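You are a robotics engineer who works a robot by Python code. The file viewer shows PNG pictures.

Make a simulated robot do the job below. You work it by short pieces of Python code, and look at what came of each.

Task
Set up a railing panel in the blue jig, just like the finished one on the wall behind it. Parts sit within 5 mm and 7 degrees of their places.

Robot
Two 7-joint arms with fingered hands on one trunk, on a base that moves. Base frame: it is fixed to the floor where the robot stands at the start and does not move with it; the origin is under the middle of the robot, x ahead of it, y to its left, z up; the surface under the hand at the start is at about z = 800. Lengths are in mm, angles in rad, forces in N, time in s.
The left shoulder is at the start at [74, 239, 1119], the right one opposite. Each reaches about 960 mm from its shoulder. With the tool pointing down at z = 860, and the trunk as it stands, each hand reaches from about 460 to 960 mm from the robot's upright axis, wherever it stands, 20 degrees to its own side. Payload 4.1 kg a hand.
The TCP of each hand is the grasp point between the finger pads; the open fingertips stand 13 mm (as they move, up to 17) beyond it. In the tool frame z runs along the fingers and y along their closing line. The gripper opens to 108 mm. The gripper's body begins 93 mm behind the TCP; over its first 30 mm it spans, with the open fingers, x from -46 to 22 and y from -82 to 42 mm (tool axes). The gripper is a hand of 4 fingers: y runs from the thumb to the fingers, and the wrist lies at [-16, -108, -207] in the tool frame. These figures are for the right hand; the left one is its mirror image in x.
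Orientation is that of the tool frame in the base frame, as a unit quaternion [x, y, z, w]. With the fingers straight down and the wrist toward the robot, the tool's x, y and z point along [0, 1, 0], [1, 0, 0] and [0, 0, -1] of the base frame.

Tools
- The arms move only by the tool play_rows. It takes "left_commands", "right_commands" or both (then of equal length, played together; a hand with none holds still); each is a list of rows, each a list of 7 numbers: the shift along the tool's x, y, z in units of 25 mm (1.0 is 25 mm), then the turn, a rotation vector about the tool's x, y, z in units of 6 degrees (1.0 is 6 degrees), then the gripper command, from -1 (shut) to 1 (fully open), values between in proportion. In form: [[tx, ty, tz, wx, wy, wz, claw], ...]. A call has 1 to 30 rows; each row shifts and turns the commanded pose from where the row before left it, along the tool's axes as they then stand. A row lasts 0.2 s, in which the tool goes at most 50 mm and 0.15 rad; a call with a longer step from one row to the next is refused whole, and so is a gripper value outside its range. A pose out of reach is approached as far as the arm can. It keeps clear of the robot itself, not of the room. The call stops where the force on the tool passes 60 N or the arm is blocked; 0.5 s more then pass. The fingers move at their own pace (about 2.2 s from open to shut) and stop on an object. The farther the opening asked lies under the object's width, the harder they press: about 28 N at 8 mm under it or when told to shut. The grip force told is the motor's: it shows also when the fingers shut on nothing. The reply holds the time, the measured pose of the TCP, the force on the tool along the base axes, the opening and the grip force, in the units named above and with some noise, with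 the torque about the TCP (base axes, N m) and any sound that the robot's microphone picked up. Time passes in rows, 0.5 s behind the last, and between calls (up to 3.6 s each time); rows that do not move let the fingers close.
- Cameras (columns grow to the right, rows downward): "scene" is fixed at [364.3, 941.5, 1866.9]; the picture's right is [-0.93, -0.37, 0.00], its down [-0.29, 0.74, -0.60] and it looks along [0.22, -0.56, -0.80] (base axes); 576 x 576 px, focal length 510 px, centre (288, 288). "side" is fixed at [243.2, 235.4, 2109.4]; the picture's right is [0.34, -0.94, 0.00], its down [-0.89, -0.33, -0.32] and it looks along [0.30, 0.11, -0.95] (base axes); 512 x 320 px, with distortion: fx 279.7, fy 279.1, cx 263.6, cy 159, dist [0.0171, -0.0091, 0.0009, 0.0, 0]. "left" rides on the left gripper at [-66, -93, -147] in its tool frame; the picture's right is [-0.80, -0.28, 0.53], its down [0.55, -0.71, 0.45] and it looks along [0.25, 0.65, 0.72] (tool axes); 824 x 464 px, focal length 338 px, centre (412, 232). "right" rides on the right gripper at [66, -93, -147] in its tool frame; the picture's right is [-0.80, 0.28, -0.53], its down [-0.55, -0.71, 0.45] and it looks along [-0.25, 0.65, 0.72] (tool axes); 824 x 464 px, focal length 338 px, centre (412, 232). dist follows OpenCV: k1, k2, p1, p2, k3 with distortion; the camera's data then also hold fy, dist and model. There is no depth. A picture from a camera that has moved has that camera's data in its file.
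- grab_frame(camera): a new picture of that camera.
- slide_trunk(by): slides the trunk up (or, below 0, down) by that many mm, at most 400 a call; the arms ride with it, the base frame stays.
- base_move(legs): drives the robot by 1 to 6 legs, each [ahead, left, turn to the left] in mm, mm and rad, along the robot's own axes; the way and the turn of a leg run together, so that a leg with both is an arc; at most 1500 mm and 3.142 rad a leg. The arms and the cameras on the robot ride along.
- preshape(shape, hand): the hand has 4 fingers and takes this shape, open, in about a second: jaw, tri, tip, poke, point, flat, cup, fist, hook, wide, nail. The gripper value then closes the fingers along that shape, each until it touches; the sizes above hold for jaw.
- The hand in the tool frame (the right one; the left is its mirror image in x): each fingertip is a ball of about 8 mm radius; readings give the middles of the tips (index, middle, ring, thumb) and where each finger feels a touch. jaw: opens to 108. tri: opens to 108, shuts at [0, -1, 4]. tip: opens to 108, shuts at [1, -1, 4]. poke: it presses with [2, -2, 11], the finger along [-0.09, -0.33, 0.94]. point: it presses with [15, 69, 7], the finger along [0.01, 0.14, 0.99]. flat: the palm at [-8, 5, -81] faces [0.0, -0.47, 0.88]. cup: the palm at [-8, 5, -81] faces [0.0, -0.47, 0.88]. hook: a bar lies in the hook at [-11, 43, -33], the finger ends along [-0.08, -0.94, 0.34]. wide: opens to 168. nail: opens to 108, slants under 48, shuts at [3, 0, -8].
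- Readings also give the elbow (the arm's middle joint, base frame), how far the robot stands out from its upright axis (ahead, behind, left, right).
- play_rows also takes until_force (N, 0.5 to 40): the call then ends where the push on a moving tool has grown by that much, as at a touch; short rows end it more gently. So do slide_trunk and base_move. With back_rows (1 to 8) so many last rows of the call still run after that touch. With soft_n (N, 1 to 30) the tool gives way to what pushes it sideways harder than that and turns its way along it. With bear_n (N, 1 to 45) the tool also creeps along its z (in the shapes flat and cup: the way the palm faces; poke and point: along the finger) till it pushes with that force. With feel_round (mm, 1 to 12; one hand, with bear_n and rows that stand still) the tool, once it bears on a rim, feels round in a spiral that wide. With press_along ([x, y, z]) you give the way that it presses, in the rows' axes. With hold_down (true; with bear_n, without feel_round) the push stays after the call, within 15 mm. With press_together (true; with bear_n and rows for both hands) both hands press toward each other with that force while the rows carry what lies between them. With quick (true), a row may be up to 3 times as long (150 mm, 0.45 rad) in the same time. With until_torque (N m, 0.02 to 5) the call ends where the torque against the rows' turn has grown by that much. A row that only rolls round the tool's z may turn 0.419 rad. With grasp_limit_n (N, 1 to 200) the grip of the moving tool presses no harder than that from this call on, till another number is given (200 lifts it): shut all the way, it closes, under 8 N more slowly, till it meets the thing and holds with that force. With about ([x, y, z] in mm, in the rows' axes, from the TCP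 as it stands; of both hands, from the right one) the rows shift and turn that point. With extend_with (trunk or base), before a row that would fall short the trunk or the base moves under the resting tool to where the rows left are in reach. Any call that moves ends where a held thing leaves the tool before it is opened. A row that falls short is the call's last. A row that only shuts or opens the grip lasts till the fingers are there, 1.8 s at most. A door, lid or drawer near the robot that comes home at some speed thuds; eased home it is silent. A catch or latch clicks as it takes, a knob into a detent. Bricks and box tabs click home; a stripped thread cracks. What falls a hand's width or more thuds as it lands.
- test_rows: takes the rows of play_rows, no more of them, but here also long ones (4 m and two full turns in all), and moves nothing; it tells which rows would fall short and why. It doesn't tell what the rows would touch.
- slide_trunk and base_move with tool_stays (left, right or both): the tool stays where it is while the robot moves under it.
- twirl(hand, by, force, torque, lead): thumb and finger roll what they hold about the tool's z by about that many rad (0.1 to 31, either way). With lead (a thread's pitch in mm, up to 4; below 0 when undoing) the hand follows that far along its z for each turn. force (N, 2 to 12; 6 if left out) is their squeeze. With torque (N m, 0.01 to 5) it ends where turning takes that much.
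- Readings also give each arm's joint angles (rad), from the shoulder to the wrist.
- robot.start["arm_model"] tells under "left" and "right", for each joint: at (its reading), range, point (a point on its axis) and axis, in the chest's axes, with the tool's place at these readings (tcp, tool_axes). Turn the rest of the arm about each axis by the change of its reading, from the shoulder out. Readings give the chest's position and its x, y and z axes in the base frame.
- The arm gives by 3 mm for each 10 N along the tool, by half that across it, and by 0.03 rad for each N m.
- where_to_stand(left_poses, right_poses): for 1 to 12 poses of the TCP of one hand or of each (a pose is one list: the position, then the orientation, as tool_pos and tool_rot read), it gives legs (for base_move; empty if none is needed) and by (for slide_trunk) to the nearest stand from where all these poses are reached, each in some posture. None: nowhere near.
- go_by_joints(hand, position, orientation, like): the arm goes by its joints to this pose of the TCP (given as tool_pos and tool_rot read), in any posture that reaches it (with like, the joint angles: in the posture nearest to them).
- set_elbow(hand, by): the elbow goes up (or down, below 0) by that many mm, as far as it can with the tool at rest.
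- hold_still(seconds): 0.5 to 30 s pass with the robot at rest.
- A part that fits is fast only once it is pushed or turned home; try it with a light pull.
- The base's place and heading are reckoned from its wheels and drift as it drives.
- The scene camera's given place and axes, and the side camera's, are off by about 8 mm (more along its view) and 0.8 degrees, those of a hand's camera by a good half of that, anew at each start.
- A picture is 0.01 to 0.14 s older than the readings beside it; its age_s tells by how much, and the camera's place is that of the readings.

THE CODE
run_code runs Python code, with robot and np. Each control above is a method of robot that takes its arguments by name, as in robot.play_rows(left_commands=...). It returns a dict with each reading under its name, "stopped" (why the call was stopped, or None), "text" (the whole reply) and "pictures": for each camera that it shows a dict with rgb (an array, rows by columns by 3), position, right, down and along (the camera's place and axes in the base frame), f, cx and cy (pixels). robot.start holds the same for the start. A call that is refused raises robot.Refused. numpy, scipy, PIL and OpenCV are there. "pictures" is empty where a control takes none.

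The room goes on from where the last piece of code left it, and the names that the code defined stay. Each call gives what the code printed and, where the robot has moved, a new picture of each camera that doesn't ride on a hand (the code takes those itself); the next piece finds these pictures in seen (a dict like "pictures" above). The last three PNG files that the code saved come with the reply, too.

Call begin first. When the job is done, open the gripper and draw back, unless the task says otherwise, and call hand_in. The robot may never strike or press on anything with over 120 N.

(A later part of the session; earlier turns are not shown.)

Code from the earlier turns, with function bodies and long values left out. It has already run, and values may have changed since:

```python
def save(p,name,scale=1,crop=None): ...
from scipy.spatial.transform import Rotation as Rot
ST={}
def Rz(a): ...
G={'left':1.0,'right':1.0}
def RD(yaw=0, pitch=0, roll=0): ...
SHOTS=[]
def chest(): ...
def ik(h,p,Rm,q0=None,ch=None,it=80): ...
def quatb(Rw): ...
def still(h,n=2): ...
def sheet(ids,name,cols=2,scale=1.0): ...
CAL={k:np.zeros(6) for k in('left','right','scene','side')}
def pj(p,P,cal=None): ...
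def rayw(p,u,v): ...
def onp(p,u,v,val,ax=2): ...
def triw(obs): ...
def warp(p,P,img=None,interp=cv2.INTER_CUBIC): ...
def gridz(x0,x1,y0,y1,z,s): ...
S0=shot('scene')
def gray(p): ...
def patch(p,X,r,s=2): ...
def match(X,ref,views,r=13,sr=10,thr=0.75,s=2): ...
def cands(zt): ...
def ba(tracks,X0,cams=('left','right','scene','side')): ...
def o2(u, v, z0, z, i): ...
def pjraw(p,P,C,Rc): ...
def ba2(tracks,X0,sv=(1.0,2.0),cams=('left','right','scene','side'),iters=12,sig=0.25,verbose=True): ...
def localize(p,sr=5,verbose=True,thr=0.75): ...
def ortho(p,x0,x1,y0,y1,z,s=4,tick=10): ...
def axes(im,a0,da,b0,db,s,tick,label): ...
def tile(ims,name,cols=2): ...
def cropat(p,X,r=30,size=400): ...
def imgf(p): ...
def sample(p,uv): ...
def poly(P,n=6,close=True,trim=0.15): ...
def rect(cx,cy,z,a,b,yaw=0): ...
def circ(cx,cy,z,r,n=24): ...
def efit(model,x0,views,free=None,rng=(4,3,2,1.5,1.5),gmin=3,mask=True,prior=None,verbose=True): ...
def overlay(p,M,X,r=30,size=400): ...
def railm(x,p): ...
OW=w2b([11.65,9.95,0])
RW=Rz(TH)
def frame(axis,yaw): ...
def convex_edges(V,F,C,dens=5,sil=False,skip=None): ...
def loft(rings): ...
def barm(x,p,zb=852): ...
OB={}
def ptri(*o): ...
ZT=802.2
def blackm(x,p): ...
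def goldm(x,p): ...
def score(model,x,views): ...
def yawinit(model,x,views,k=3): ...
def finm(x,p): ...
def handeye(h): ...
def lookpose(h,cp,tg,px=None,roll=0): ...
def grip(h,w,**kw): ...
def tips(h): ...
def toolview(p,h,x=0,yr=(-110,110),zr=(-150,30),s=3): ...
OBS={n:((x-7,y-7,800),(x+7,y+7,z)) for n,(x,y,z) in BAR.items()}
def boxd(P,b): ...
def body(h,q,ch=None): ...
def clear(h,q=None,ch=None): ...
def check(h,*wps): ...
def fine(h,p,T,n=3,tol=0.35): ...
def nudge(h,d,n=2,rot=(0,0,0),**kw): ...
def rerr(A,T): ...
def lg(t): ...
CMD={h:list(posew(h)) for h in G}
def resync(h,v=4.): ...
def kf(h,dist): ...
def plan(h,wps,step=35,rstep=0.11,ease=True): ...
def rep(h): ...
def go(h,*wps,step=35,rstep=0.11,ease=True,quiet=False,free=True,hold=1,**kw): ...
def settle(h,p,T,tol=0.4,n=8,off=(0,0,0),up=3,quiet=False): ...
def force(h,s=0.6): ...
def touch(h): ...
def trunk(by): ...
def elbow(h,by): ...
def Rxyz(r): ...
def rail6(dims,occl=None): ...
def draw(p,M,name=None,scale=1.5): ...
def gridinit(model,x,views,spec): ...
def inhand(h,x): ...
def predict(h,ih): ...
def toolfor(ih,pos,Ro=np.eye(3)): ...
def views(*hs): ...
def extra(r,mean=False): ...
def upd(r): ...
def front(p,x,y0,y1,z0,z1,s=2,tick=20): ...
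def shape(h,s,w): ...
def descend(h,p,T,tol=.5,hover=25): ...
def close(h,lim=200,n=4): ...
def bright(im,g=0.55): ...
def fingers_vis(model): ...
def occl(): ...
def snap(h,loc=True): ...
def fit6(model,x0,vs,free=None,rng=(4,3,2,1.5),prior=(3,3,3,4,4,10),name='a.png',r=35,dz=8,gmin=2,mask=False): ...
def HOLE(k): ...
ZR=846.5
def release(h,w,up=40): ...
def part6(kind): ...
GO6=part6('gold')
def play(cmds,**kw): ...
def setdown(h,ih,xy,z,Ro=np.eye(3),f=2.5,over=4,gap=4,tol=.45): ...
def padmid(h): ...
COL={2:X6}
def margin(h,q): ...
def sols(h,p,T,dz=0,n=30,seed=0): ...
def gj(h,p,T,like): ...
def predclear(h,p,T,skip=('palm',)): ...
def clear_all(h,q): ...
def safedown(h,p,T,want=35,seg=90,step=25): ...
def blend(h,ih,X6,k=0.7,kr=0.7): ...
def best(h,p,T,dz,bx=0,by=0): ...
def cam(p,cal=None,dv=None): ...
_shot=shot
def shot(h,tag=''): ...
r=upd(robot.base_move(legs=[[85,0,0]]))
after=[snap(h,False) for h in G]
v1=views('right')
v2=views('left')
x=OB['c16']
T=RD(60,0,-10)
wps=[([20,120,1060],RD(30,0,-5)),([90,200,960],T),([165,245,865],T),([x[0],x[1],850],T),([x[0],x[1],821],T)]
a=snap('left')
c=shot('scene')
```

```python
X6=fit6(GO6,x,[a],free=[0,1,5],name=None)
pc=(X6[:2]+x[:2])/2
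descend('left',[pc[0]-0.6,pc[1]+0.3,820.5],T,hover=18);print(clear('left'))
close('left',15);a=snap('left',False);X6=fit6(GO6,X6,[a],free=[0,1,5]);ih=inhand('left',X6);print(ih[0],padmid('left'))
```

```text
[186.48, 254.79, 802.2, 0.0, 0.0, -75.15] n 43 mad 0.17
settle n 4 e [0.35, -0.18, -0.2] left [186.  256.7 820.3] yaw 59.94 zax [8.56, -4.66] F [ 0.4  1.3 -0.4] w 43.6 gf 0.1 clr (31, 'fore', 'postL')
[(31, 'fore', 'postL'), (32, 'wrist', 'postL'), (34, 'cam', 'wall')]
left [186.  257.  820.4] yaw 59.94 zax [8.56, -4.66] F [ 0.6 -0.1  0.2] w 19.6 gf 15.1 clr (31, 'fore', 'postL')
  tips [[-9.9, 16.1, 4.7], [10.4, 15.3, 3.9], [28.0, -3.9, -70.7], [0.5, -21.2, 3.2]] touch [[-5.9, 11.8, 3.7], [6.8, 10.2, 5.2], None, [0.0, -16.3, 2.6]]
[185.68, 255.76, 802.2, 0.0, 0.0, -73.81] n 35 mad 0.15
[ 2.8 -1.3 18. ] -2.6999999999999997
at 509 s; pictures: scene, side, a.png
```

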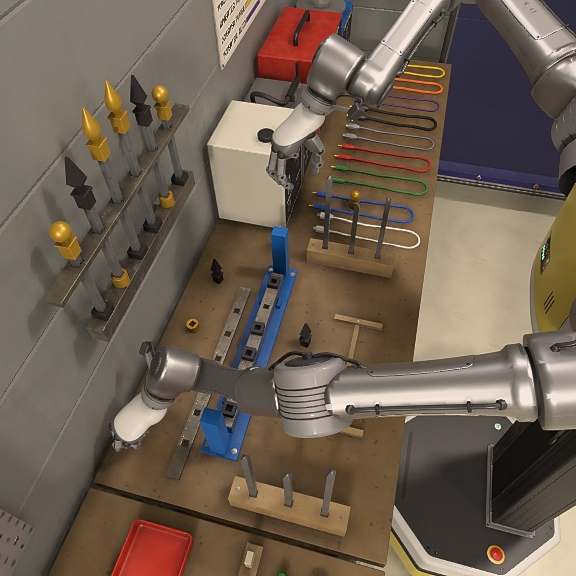

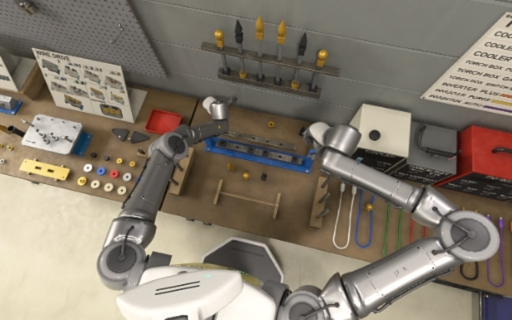

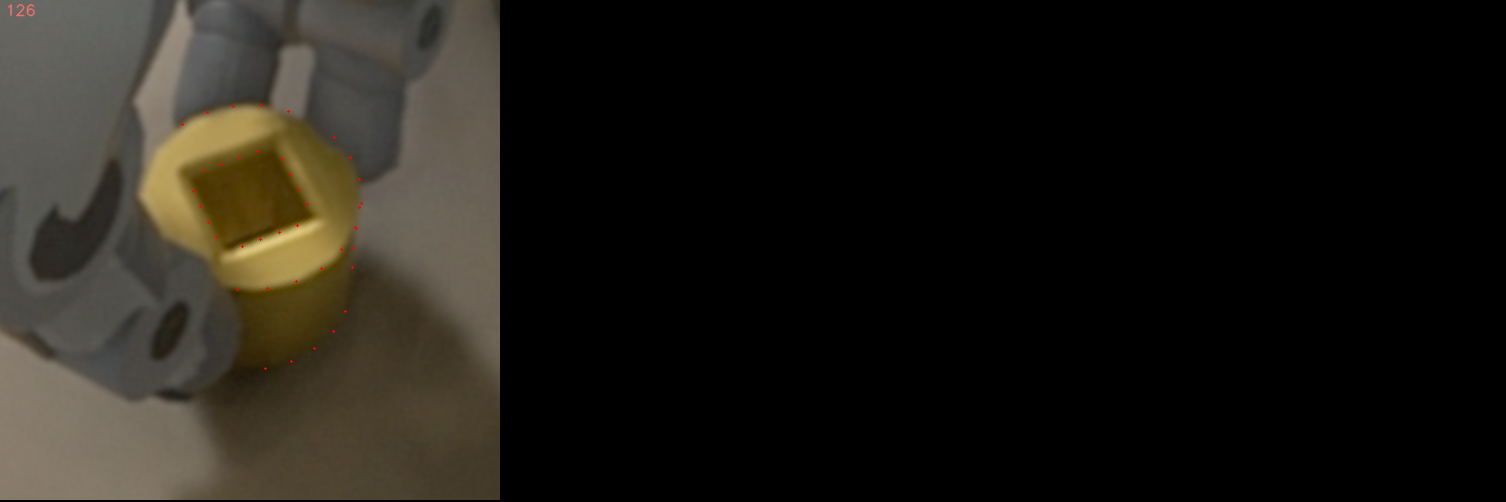

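```python
go('left',(CMD['left'][0]+[0,0,30],None),step=8,quiet=True);go('left',wps[2],([100,190,950],None),step=15)
p,T=toolfor(ih,[*HOLE(4),ZR+12],Rz(-np.pi/2));check('left',(p+[0,0,80],T),(p,T))
safedown('left',p+[0,0,80],T);safedown('left',p,T)
lp=lookpose('right',[-20,-230,1130],[0,105,860],(244,170))
if check('right',lp)>35: go('right',lp)
vs=views('left','right');X6=fit6(GO6,predict('left',ih),vs,prior=(2,2,1,1,1,5));print(predict('left',ih))
```

```text
left [ 98.1 190.9 949.7] yaw 59.94 zax [8.56, -4.66] F [-0.2 -0.1 -0.3] w 18.7 gf 15.3 clr (55, 'palm', 'postL')
check left [(42, 'fore', 'Ltall'), (54, 'palm', 'postL'), (101, 'cam', 'model'), (131, 'palm', 'model')] ikerr 0.0 q [1.17, 0.66, -1.78, 1.78, 0.55, -1.4, 2.54] elb [-214.9  355.2 1230. ]
   every row is in reach
left [ -0.  105.4 955.2] yaw 44.07 zax [6.91, -6.62] F [-0.3 -0.5 -0.8] w 19.7 gf 15.4 clr (89, 'palm', 'postL')
left [  0.2 106.8 876.6] yaw 43.53 zax [6.78, -7.11] F [-0.2  0.2 -0.3] w 19.8 gf 15.2 clr (58, 'palm', 'postL')
look yaw,pitch [70.3 15.2] tcp [  82.5 -132.9 1007.5]
check right [(51, 'palm', 'model'), (62, 'wrist', 'model'), (94, 'cam', 'Rtall'), (115, 'wrist', 'Rtall')] ikerr 0.0 q [1.17, 0.84, -1.26, 1.45, 2.0, -0.6, -0.75] elb [-234.  -463.5 1277.4]
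   every row is in reach
right [  83.3 -131.3 1007. ] yaw 70.52 zax [4.8, 14.61] F [-0.1  0.2  0.1] w 44.7 gf 0.1 clr (55, 'palm', 'model')
loc 127 left 16 med 0.12 dv [ 0.6 -0.   0.3 -0.9 -1.  -0.9]
loc 128 right 22 med 0.12 dv [ 0.7  2.6  0.8  1.3 -1.2  1.7]
[1.78, 103.42, 858.06, -1.6, -3.91, -89.22] n 85 mad 0.17
[ -0.5 105.9 858.4  -0.3  -0.1 -90.2]
at 523 s; pictures: scene, side, a.png
```

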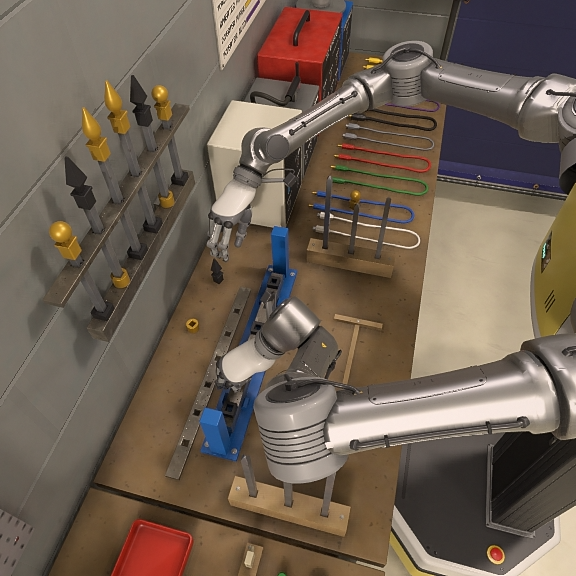

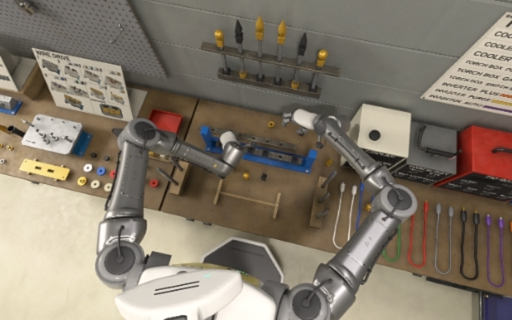

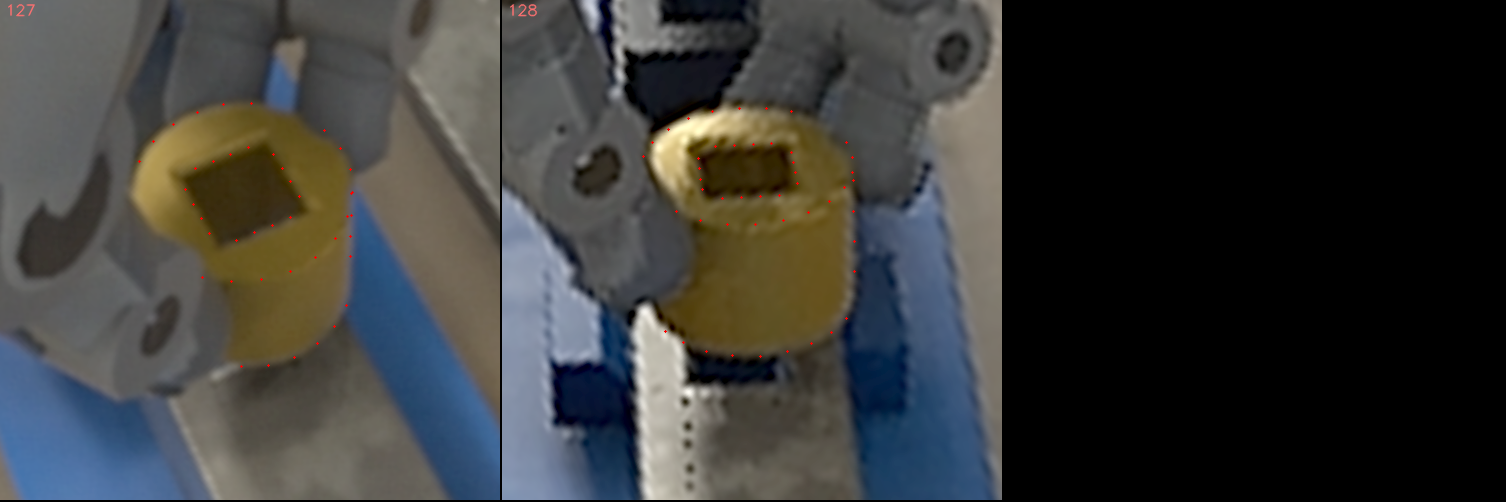

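```python
def unyaw(x):
    Q=Rxyz(x[3:6]);y=np.degrees(np.arctan2(Q[1,0],Q[0,0]));Q=Q@Rz(-np.radians(np.round(y/90)*90));return np.r_[x[:3],np.degrees(Rot.from_matrix(Q).as_rotvec())]
X6=unyaw(X6);print(X6);ih=inhand('left',X6)
go('left',toolfor(ih,[*HOLE(4),ZR+6]),step=3)
vs=views('left','right');X6=fit6(GO6,predict('left',ih),vs,prior=(2,2,1,2,2,5),name='b.png');print(predict('left',ih))
ih=blend('left',ih,X6);setdown('left',ih,HOLE(4),ZR,f=3.5,gap=3);release('left',44,40)
go('left',([0,130,1000],RD(0,-15)))
vs=views('left','right');COL[4]=fit6(GO6,[*HOLE(4),ZR,0,0,0],vs,free=[0,1,5],dz=15);print(COL[4][:2]-HOLE(4))
```

```text
[  1.8 103.4 858.1  -3.5  -1.5   0.7]
left [ -1.  107.6 870.3] yaw 42.57 zax [5.08, -3.89] F [-0.3  0.8 -1.2] w 20.0 gf 15.1 clr (62, 'palm', 'postL')
loc 129 left 15 med 0.17 dv [ 0.7  1.9  1.  -0.4 -0.9  1. ]
loc 130 right 24 med 0.16 dv [ 0.8  2.5  1.   1.2 -1.   1.8]
[-1.2, 106.06, 851.92, 0.16, 0.2, 0.1] n 82 mad 0.17
[ -0.  105.  851.6  -0.2   0.2  -0.2]
  >> stopped in row 6 (left hand): the force on the tool changed by as much as was asked; the commanded pose now lies on the row's line, as far along as the tool got
  tries 0 part [ -0.3 105.  847.3  -0.1  -0.4   0. ] F [-0.3 -0.1  0.7]
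left [   0.5  130.3 1000.9] yaw 0.16 zax [-15.12, 0.07] F [ 0.9 -0.   0.8] w 42.6 gf 0.0 clr (108, 'palm', 'model')
loc 131 left 25 med 0.20 dv [ 0.3  1.1  0.1 -0.7 -0.5  0.7]
loc 132 right 30 med 0.17 dv [ 1.5  2.   0.7  1.2 -1.4  1.7]
[-0.27, 105.24, 846.5, 0.0, 0.0, 0.13] n 110 mad 0.34
[0.  0.5]
at 535 s; pictures: scene, side, b.png, a.png
```

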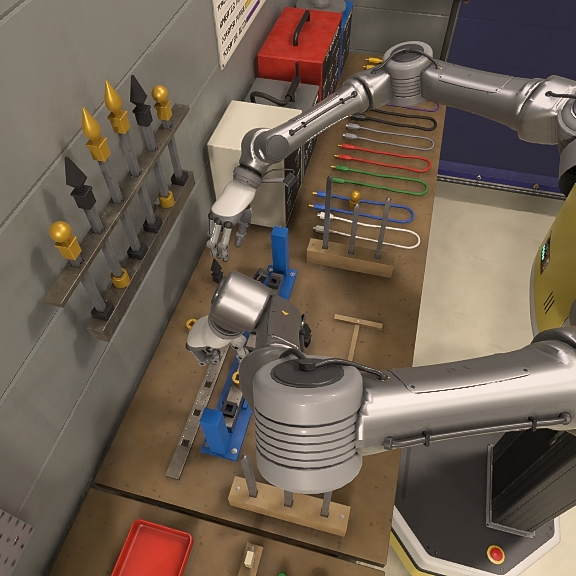

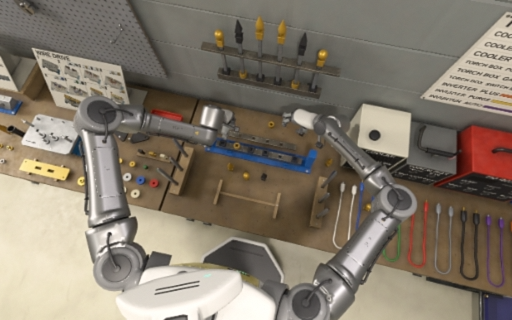

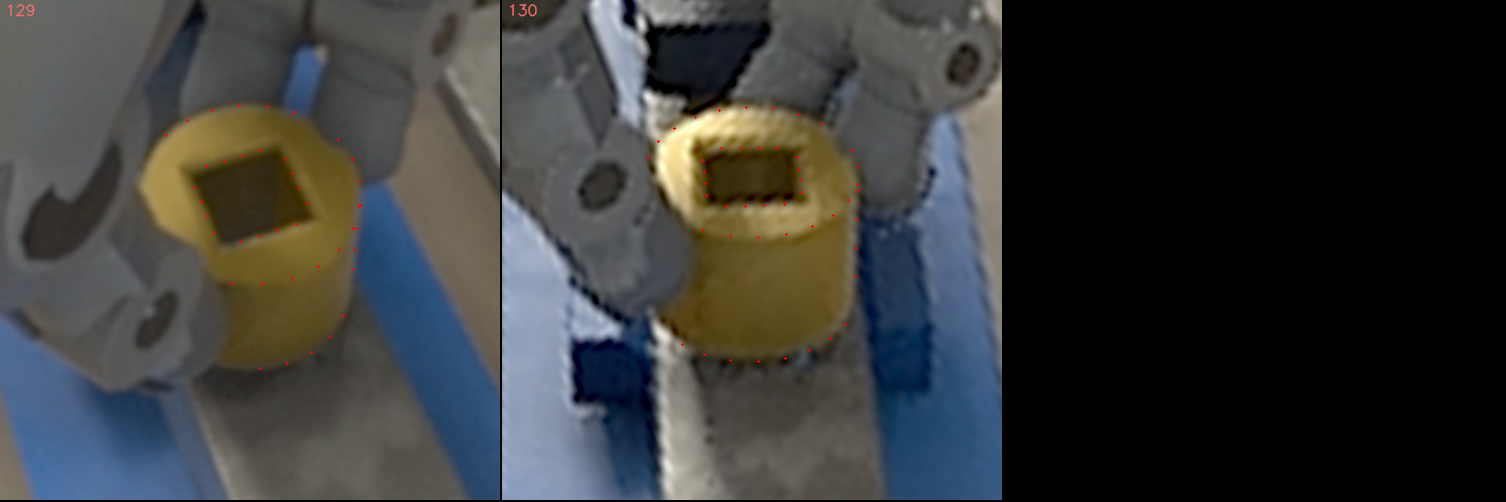

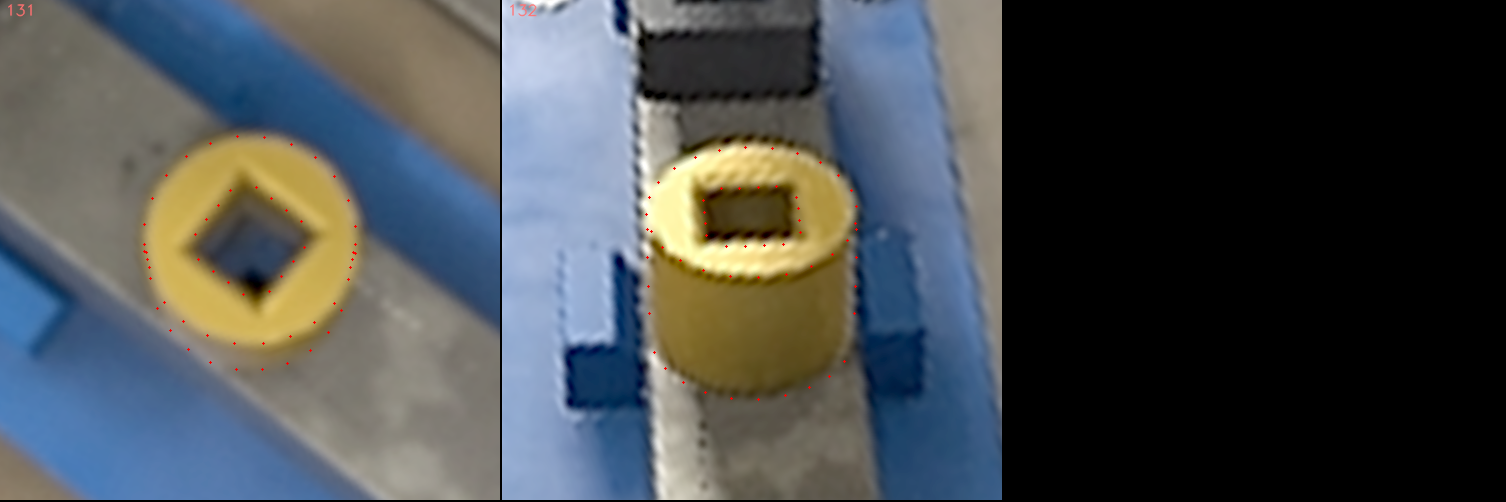

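```python
ZR=847.2
OW=OW-RW@np.array([0.3,1.0,0]);[resync(h) for h in G]
go('left',([-50,200,1230],RD(-35,-5)));go('right',([-10,-90,1120],RD(10,0)))
trunk(-75)
x=OB['c26'];T=RD(-18,3)
wps=[([60,-50,980],T),([150,-26,870],T),([x[0],x[1],845],T),([x[0],x[1],820],T)]
check('right',*wps)
```

```text
left [ -50.1  199.7 1229.6] yaw -35.00 zax [-3.98, 2.73] F [ 0.5  0.5 -0.3] w 42.6 gf 0.0 clr (171, 'palm', 'model')
right [ -11.4  -88.6 1119.4] yaw 9.87 zax [0.25, -0.07] F [-0.2 -0.1 -0.2] w 44.7 gf 0.0 clr (143, 'palm', 'model')
trunk [-767.0, 173.0] None
check right [(29, 'palm', 'wall'), (51, 'fore', 'Rtall'), (51, 'upper', 'Rtall'), (61, 'upper', 'Rmid')] ikerr 0.0 q [1.22, 0.15, -1.57, 0.8, 0.67, -1.03, 1.63] elb [-203.2 -211.1 1124. ]
   every row is in reach
at 542 s; pictures: scene, side
```

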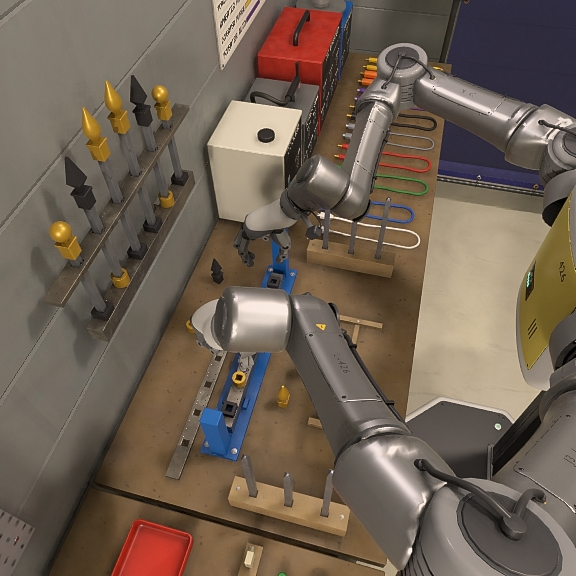

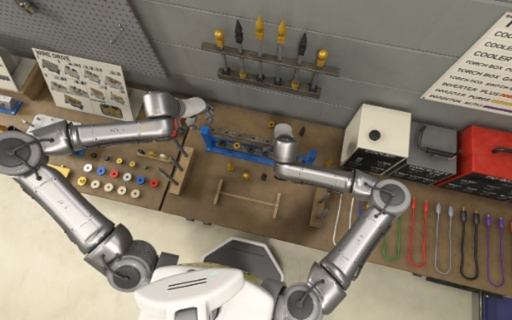

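```python
grip('right',40)
safedown('right',*wps[0]);safedown('right',*wps[1],step=15)
go('right',wps[2],step=6,until_force=4)
a=snap('right');X6=fit6(GO6,x,[a],free=[0,1,5],name=None);pc=(X6[:2]+x[:2])/2
descend('right',[pc[0]+0.5,pc[1],819.5],T,hover=18);print(clear('right'))
close('right',15);a=snap('right',False);a['dv']=np.array([0,0,1,0,0,0.]);X6=fit6(GO6,X6,[a],free=[0,1,5]);ih=inhand('right',X6);print(ih[0],padmid('right'))
go('right',(CMD['right'][0]+[0,0,30],None),step=8,quiet=True);go('right',([110,-40,920],None),step=15)
trunk(70)
p,T=toolfor(ih,[*HOLE(1),ZR+12]);check('right',(p+[0,0,90],T),(p,T))
```

```text
right [ 60.9 -50.7 978.9] yaw -17.60 zax [2.56, -0.8] F [0.7 0.1 0.4] w 41.3 gf 0.1 clr (70, 'fore', 'Rtall')
right [148.7 -26.5 869. ] yaw -17.93 zax [2.72, -0.84] F [-0.4  0.   0.3] w 41.3 gf 0.0 clr (50, 'palm', 'wall')
right [168.8 -24.4 846. ] yaw -17.93 zax [2.94, -0.98] F [-0.4 -0.1  0.5] w 41.3 gf 0.0 clr (31, 'palm', 'wall')
loc 133 right 9 med 0.22 dv [-0.9  0.8 -0.1 -0.1  0.1  0.7]
[166.77, -26.23, 802.2, 0.0, 0.0, -21.99] n 48 mad 0.31
settle n 6 e [0.27, 0.55, -0.6] right [167.6 -25.5 818.9] yaw -17.93 zax [2.78, -0.94] F [-0.5  0.4 -0.3] w 41.3 gf 0.0 clr (31, 'palm', 'wall')
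[(31, 'palm', 'wall'), (60, 'upper', 'Rmid'), (73, 'fore', 'Rmid')]
right [167.5 -25.5 818.9] yaw -17.93 zax [2.78, -0.94] F [ 0.8  1.2 -0.2] w 22.0 gf 11.0 clr (31, 'palm', 'wall')
  tips [[9.1, 16.1, 3.9], [-9.5, 16.5, 2.9], [-27.4, -4.1, -70.9], [-0.3, -20.7, 2.8]] touch [[7.1, 12.7, 4.4], [-7.1, 12.0, 2.6], None, [-1.2, -15.4, 3.4]]
[165.39, -25.4, 802.2, 0.0, 0.0, -18.75] n 37 mad 0.31
[-0.5 -2.9 16.6] -1.8624999999999998
right [109.3 -39.2 919.2] yaw -17.93 zax [2.78, -0.94] F [ 0.4 -0.5 -1.5] w 20.7 gf 14.8 clr (48, 'fore', 'Rtall')
trunk [-837.0, 103.0] None
check right [(22, 'fore', 'Rmid'), (28, 'fore', 'Rtall'), (68, 'palm', 'model')] ikerr 0.0 q [1.01, 0.66, -1.6, 1.74, 0.29, -1.14, 1.72] elb [-240.9 -419.3 1184.4]
   every row is in reach
at 571 s; pictures: scene, side, a.png
```

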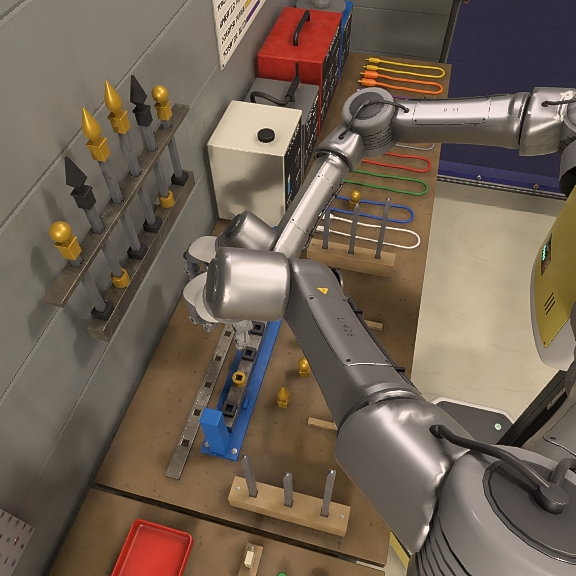

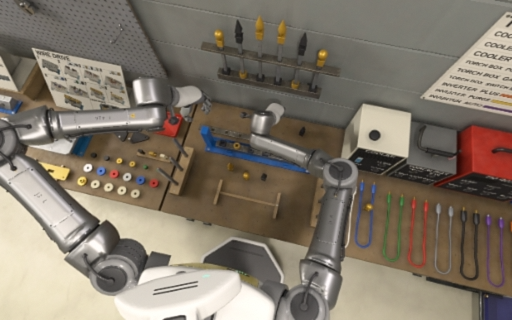

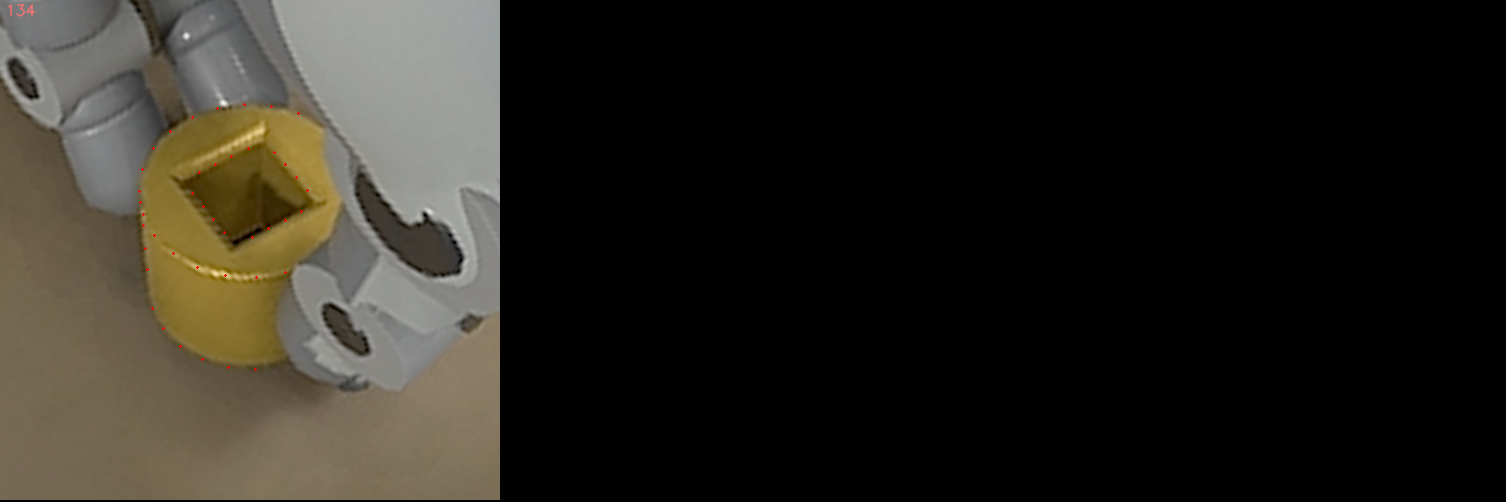

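```python
trunk(40);elbow('right',60)
safedown('right',p+[0,0,90],T);safedown('right',p,T)
lp=lookpose('left',[-50,200,1140],[0,-105,860],(580,170))
if check('left',lp)>35: go('left',lp)
vs=views('right','left');X6=fit6(GO6,predict('right',ih),vs,prior=(2,2,1,2,2,5),name=None);print(predict('right',ih));ih=inhand('right',X6)
go('right',toolfor(ih,[*HOLE(1),ZR+6]),step=3)
vs=views('right','left');X6=fit6(GO6,predict('right',ih),vs,prior=(2,2,1,2,2,5),name='b.png');print(predict('right',ih))
ih=blend('right',ih,X6);setdown('right',ih,HOLE(1),ZR,f=3.5,gap=3);release('right',44,40)
go('right',([20,-130,1020],RD(5,-18)))
vs=views('right','left');COL[1]=fit6(GO6,[*HOLE(1),ZR,0,0,0],vs,free=[0,1,5],dz=15);print(COL[1][:2]-HOLE(1))
```

```text
trunk [-877.0, 63.0] None
right [   1.1 -105.   966.7] yaw 0.83 zax [3.16, -0.08] F [-0.2  0.6 -0.6] w 20.4 gf 14.8 clr (99, 'palm', 'postR')
right [   1.6 -104.3  874.5] yaw 0.83 zax [3.16, -0.08] F [ 0.1 -0.4  0.2] w 20.3 gf 15.1 clr (45, 'fore', 'Rtall')
look yaw,pitch [-63.4  10.9] tcp [  62.7  122.2 1018. ]
check left [(70, 'palm', 'model'), (91, 'wrist', 'model')] ikerr 0.0 q [1.25, 0.94, -1.52, 1.58, 1.9, -0.4, -0.51] elb [-243.6  435.6 1348. ]
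   every row is in reach
left [  60.5  120.9 1018.7] yaw -63.16 zax [4.73, -9.71] F [ 0.2 -0.3  0.5] w 42.6 gf 0.0 clr (75, 'palm', 'model')
loc 135 right 12 med 0.09 dv [-0.7 -0.8  0.2 -0.1 -0.4  0.9]
loc 136 left 22 med 0.16 dv [-0.1 -1.7  0.  -1.6  0.2 -1.1]
[0.65, -104.87, 857.3, 0.93, -0.6, 0.62] n 84 mad 0.25
[  -0.3 -105.1  857.9   -0.1   -0.2   -0. ]
right [   1.7 -104.7  870.1] yaw 0.44 zax [2.53, -1.12] F [ 0.1 -0.  -0.3] w 21.0 gf 15.5 clr (45, 'fore', 'Rtall')
loc 137 right 12 med 0.13 dv [-0.  -0.9 -0.2 -0.8 -0.3  0.7]
loc 138 left 22 med 0.13 dv [ 0.7 -2.1 -0.4 -1.4  0.4  0.1]
[0.17, -104.91, 852.09, 0.15, -1.07, -1.76] n 86 mad 0.27
[   0.4 -105.4  852.8   -0.1    0.     0.2]
  >> stopped in row 6 (right hand): the force on the tool changed by as much as was asked; the commanded pose now lies on the row's line, as far along as the tool got
  tries 8 part [  -0.  -105.2  847.9   -0.    -0.1    0.2] F [ 0.4  0.  -0.1]
right [  21.7 -130.  1020.1] yaw 5.23 zax [-17.62, -1.35] F [-0.4  0.3 -0.2] w 43.6 gf 0.0 clr (81, 'palm', 'model')
loc 139 right 27 med 0.13 dv [-0.3 -0.4 -0.3  0.2  0.8  1.2]
loc 140 left 21 med 0.20 dv [ 0.8 -2.1 -0.5 -1.6  0.5  0.2]
[-0.3, -104.87, 847.2, 0.0, 0.0, 0.64] n 102 mad 0.39
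[-0.4 -0. ]
at 604 s; pictures: scene, side, b.png, a.png
```

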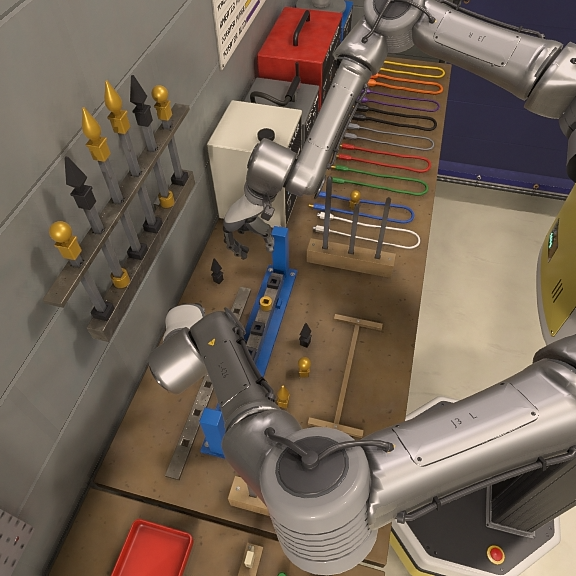

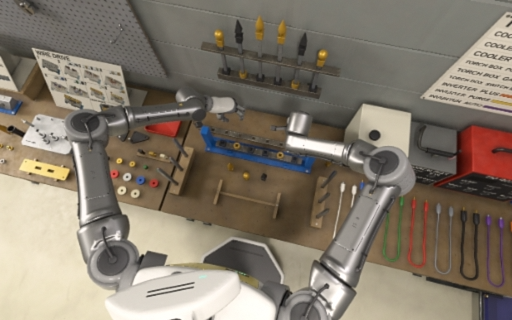

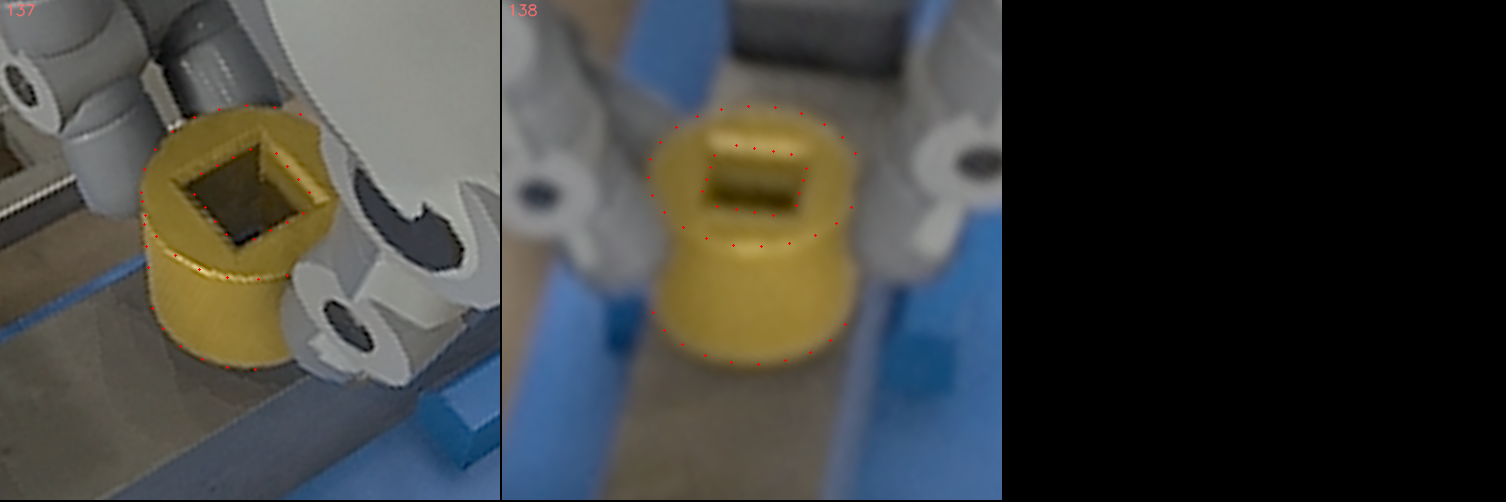

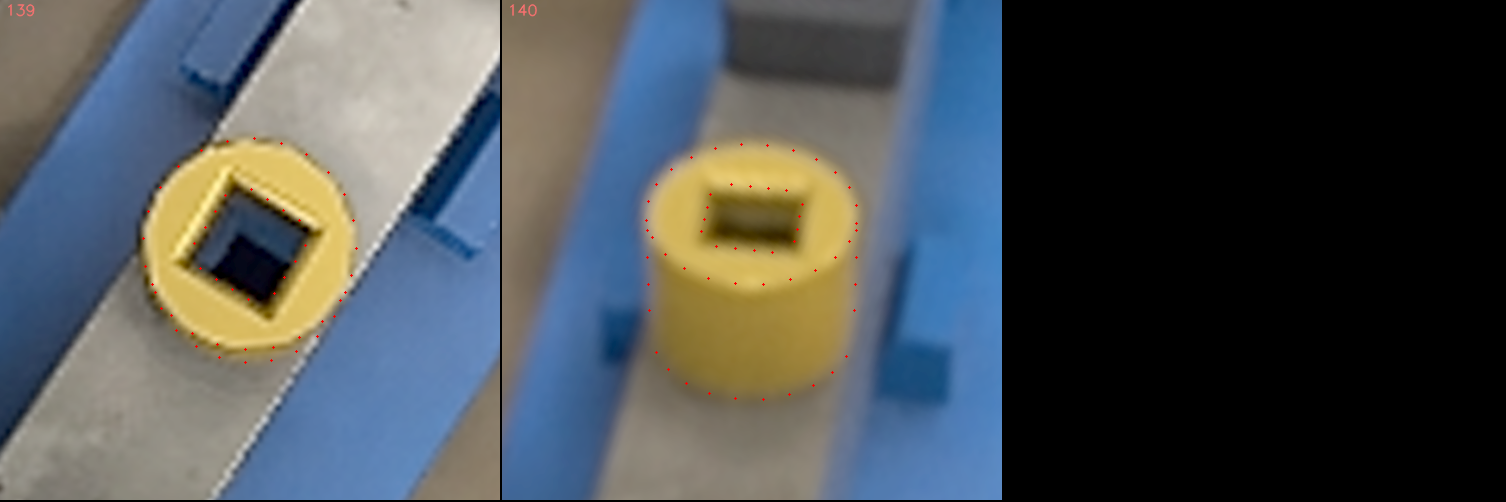

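```python
def best(h,p,T,dz,bx=0,by=0):
    c,C=chest();ch=(c+[bx,by,dz],C);out=[]
    for q0 in([1.2,.5,-1.5,.9,.5,-1,1.5],[1.5,.6,-2,1.1,.8,-1,1.8],[1.5,.6,-2.4,1.1,1.,-.6,1.8],[1.3,.5,-1.3,.9,1.5,-1,0]):
        q,e1,e2,pts=ik(h,p,T,q0,ch,it=11)
        if e1>1: q,e1,e2,pts=ik(h,p,T,q,ch,it=11)
        if e1<1:
            o=[]
            for k,(P,r) in body(h,q,ch).items():
                for n,b in OBS.items(): o.append((round(float(boxd(P,b).min()-r)),k,n))
            out.append((min(x for x in o if x[1]!='palm'),min(x for x in o if x[1]=='palm'),np.round(q,2).tolist()))
    return max(out) if out else None
print(chest()[0])
for h in G:
  for rol in(0,-10,-20):
    for dz in(-30,-90,-150):
        print(h,rol,dz,best(h,[*OB['sp1'][:2],819],RD(-18.5,0,rol),dz))
print('top rail',[(h,dz,best(h,[77,78,816],RD(0),dz)) for h in G for dz in(0,-60)])
```

```text
[-638.9  -21.6 1362.9]
left 0 -30 None
left 0 -90 None
left 0 -150 None
left -10 -30 None
left -10 -90 None
left -10 -150 ((22, 'cam', 'postR'), (21, 'palm', 'wall'), [1.47, -0.11, -1.97, 0.45, 1.78, -0.48, 0.73])
left -20 -30 None
left -20 -90 None
left -20 -150 ((48, 'cam', 'postR'), (16, 'palm', 'wall'), [1.41, -0.05, -1.73, 0.46, 1.8, -0.46, 0.56])
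right 0 -30 ((24, 'wrist', 'postR'), (34, 'palm', 'wall'), [1.34, 0.36, -2.25, 0.97, 0.93, -0.6, 1.99])
right 0 -90 ((24, 'wrist', 'postR'), (34, 'palm', 'wall'), [1.46, 0.46, -2.24, 1.17, 0.94, -0.66, 2.01])
right 0 -150 ((19, 'fore', 'Rtall'), (34, 'palm', 'wall'), [1.58, 0.53, -2.24, 1.31, 0.99, -0.7, 1.99])
right -10 -30 ((51, 'wrist', 'postR'), (28, 'palm', 'wall'), [1.34, 0.25, -2.29, 0.85, 1.14, -0.72, 1.76])
right -10 -90 ((51, 'wrist', 'postR'), (28, 'palm', 'wall'), [1.48, 0.35, -2.28, 1.08, 1.12, -0.78, 1.81])
right -10 -150 ((48, 'fore', 'Rtall'), (28, 'palm', 'wall'), [1.6, 0.42, -2.27, 1.23, 1.16, -0.82, 1.81])
right -20 -30 ((77, 'wrist', 'postR'), (23, 'palm', 'wall'), [1.29, 0.09, -2.33, 0.57, 1.35, -0.85, 1.47])
right -20 -90 ((77, 'wrist', 'postR'), (23, 'palm', 'wall'), [1.47, 0.23, -2.33, 0.92, 1.29, -0.9, 1.62])
right -20 -150 ((77, 'fore', 'postR'), (23, 'palm', 'wall'), [1.61, 0.31, -2.32, 1.1, 1.31, -0.93, 1.65])
top rail [('left', 0, ((78, 'wrist', 'postL'), (99, 'palm', 'postL'), [1.3, 0.42, -2.25, 1.22, 0.45, -0.58, 2.17])), ('left', -60, ((78, 'wrist', 'postL'), (99, 'palm', 'postL'), [1.43, 0.5, -2.25, 1.41, 0.5, -0.63, 2.16])), ('right', 0, ((53, 'cam', 'postL'), (110, 'palm', 'wall'), [1.31, -0.06, -2.26, 0.79, 0.95, -0.64, 1.9])), ('right', -60, ((53, 'cam', 'postL'), (110, 'palm', 'wall'), [1.47, 0.05, -2.21, 1.05, 0.93, -0.71, 1.98]))]
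at 604 s; pictures: none, as the robot has not moved
```

```python
def finial6(kind):
    V1,F1=loft([rect(0,0,0,19.9,19.9),rect(0,0,18,19.9,19.9)]);V2,F2=loft([rect(0,0,25,23.7,23.7),rect(0,0,27.6,23.7,23.7)])
    V3,F3=loft([rect(0,0,HEAD[0],HEAD[1],HEAD[1]),rect(0,0,HEAD[2],HEAD[3],HEAD[3])])
    def m(x,p):
        Q=Rxyz(x[3:6]);C=Q.T@(cam(p)[0]-x[:3]);d=C[:2]/np.linalg.norm(C[:2]);el=np.arctan2(C[2],np.linalg.norm(C[:2]))
        M1=convex_edges(V1,F1,C,lambda i,j:5 if j<4 else(4 if i<4 else 0),sil=True)
        M2=convex_edges(V2,F2,C,lambda i,j:5 if i>=4 else 0);M2[:,6]*=(M2[:,:2]@d>2)
        Ms=[M1,M2];n=np.array([-d[1],d[0],0])
        if kind=='spear': Ms.append(convex_edges(V3,F3,C,lambda i,j:6 if(i<4 and j==i+4) else(1 if i>=4 else 0),sil=True))
        else:
            zc,r=(HB[0],HB[1]) if kind=='ball' else(HF[0],HF[1]);c=np.array([0,0,zc]);w=(C-c)/np.linalg.norm(C-c);u=np.cross(w,n);u*=np.sign(u[2])
            t=np.radians(np.linspace(-20,200,16) if kind=='ball' else np.r_[-25,-12,0,12,168,180,192,205])
            Ms.append(np.c_[c+r*(np.outer(np.cos(t),n)+np.outer(np.sin(t),u)),-np.outer(np.sin(t),n)+np.outer(np.cos(t),u),np.ones(len(t))])
            if kind=='flame':
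                tp=np.array([0,0,HF[2]])
                for s in(1,-1): Ms.append(np.c_[poly([c+s*n*r*.95+u*r*.3,tp+s*n*HF[3]],4,False,.3),np.ones(4)])
        M=np.vstack(Ms);return np.c_[M[:,:3]@Q.T+x[:3],M[:,3:6]@Q.T,M[:,6]]
    return m
HEAD=[45,21,87,2.5];HB=[48.5,14];HF=[47,12,85,2]
FM={k:finial6(k) for k in('spear','ball','flame')}
go('left',([-50,230,1200],RD(-35,-5)));trunk(-50)
go('right',([40,-130,1040],RD(-18.5,0,-5)));elbow('right',80);print(ST['right_joint angles'])
x=OB['sp1'];T=RD(x[3],0,-5)
check('right',([130,-175,930],T),([x[0],x[1],910],T),([x[0],x[1],819],T))
tile([bright(overlay(SHOTS[i],FM[k](np.r_[OB[n][:2],ZT,0,0,OB[n][3]],SHOTS[i]),OB[n][:3]+[0,0,40],50)) for n,k,i in(('sp1','spear',98),('sp1','spear',2),('sp2','spear',98),('sp2','spear',108),('ball1','ball',29),('ball1','ball',55),('fl1','flame',29),('fl1','flame',55))],'a.png',4)
```

```text
left [ -49.8  229.4 1199.7] yaw -34.64 zax [-4.04, 2.82] F [-1.1  0.3 -0.8] w 42.6 gf 0.0 clr (171, 'palm', 'model')
trunk [-827.0, 113.0] None
right [  38.3 -127.9 1038.6] yaw -18.61 zax [-1.99, -4.78] F [ 0.1 -0.5  1. ] w 43.6 gf 0.0 clr (94, 'palm', 'model')
[1.993, 0.56, -2.363, 1.883, 1.066, -0.871, 2.258]
check right [(17, 'fore', 'Rtall'), (31, 'palm', 'wall'), (43, 'palm', 'model'), (43, 'wrist', 'model')] ikerr 0.0 q [1.25, 0.38, -1.95, 0.95, 0.86, -0.82, 1.72] elb [-193.4 -300.3 1206.6]
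   every row is in reach
at 611 s; pictures: scene, side, a.png
```

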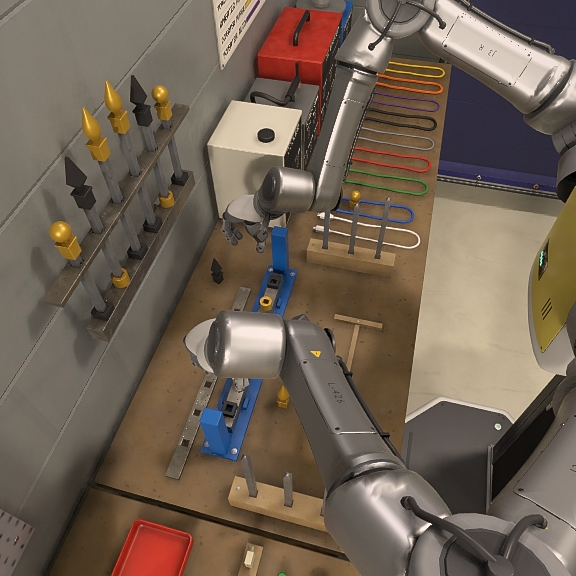

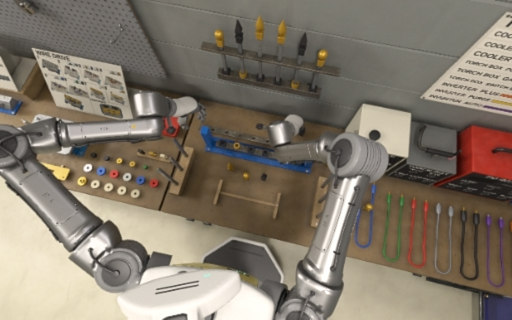

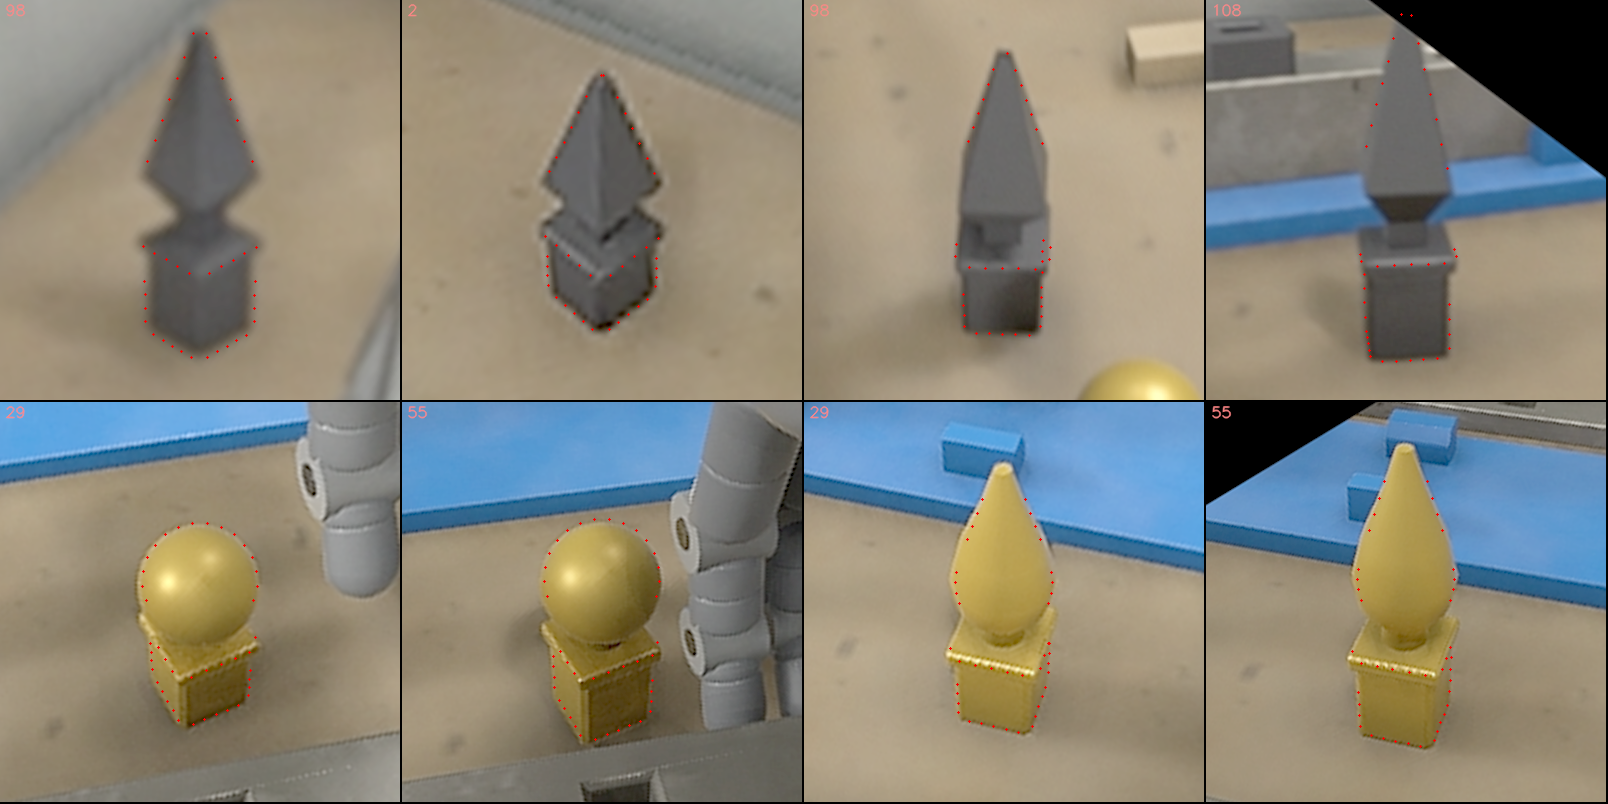

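```python
HEAD=[45,21.5,87,2.5];HB=[48,14.7];HF=[47,12.6,85,2];FM={k:finial6(k) for k in('spear','ball','flame')}
safedown('right',[125,-175,935],T,want=30,step=15);safedown('right',[x[0],x[1],908],T,want=30,step=10)
a=snap('right');X6=fit6(FM['spear'],[x[0],x[1],ZT,0,0,x[3]],[a],free=[0,1,5],dz=40,r=55,name='b.png');pc=(X6[:2]+x[:2])/2
print(clear('right'),predclear('right',[*pc,819],T))
```

```text
right [ 124.6 -175.2  935.4] yaw -18.43 zax [-1.57, -4.79] F [0.1 0.3 0.1] w 43.6 gf 0.1 clr (46, 'palm', 'model')
right [ 158.2 -184.8  909.3] yaw -18.43 zax [-1.54, -4.64] F [ 0.3 -0.4  0.1] w 43.6 gf 0.1 clr (35, 'palm', 'wall')
localize: few 5
[158.11, -185.22, 802.2, 0.0, 0.0, -17.99] n 31 mad 0.14
[(35, 'palm', 'wall'), (46, 'wrist', 'model'), (51, 'palm', 'model')] (38, 'wrist', 'postR')
at 616 s; pictures: scene, side, b.png
```

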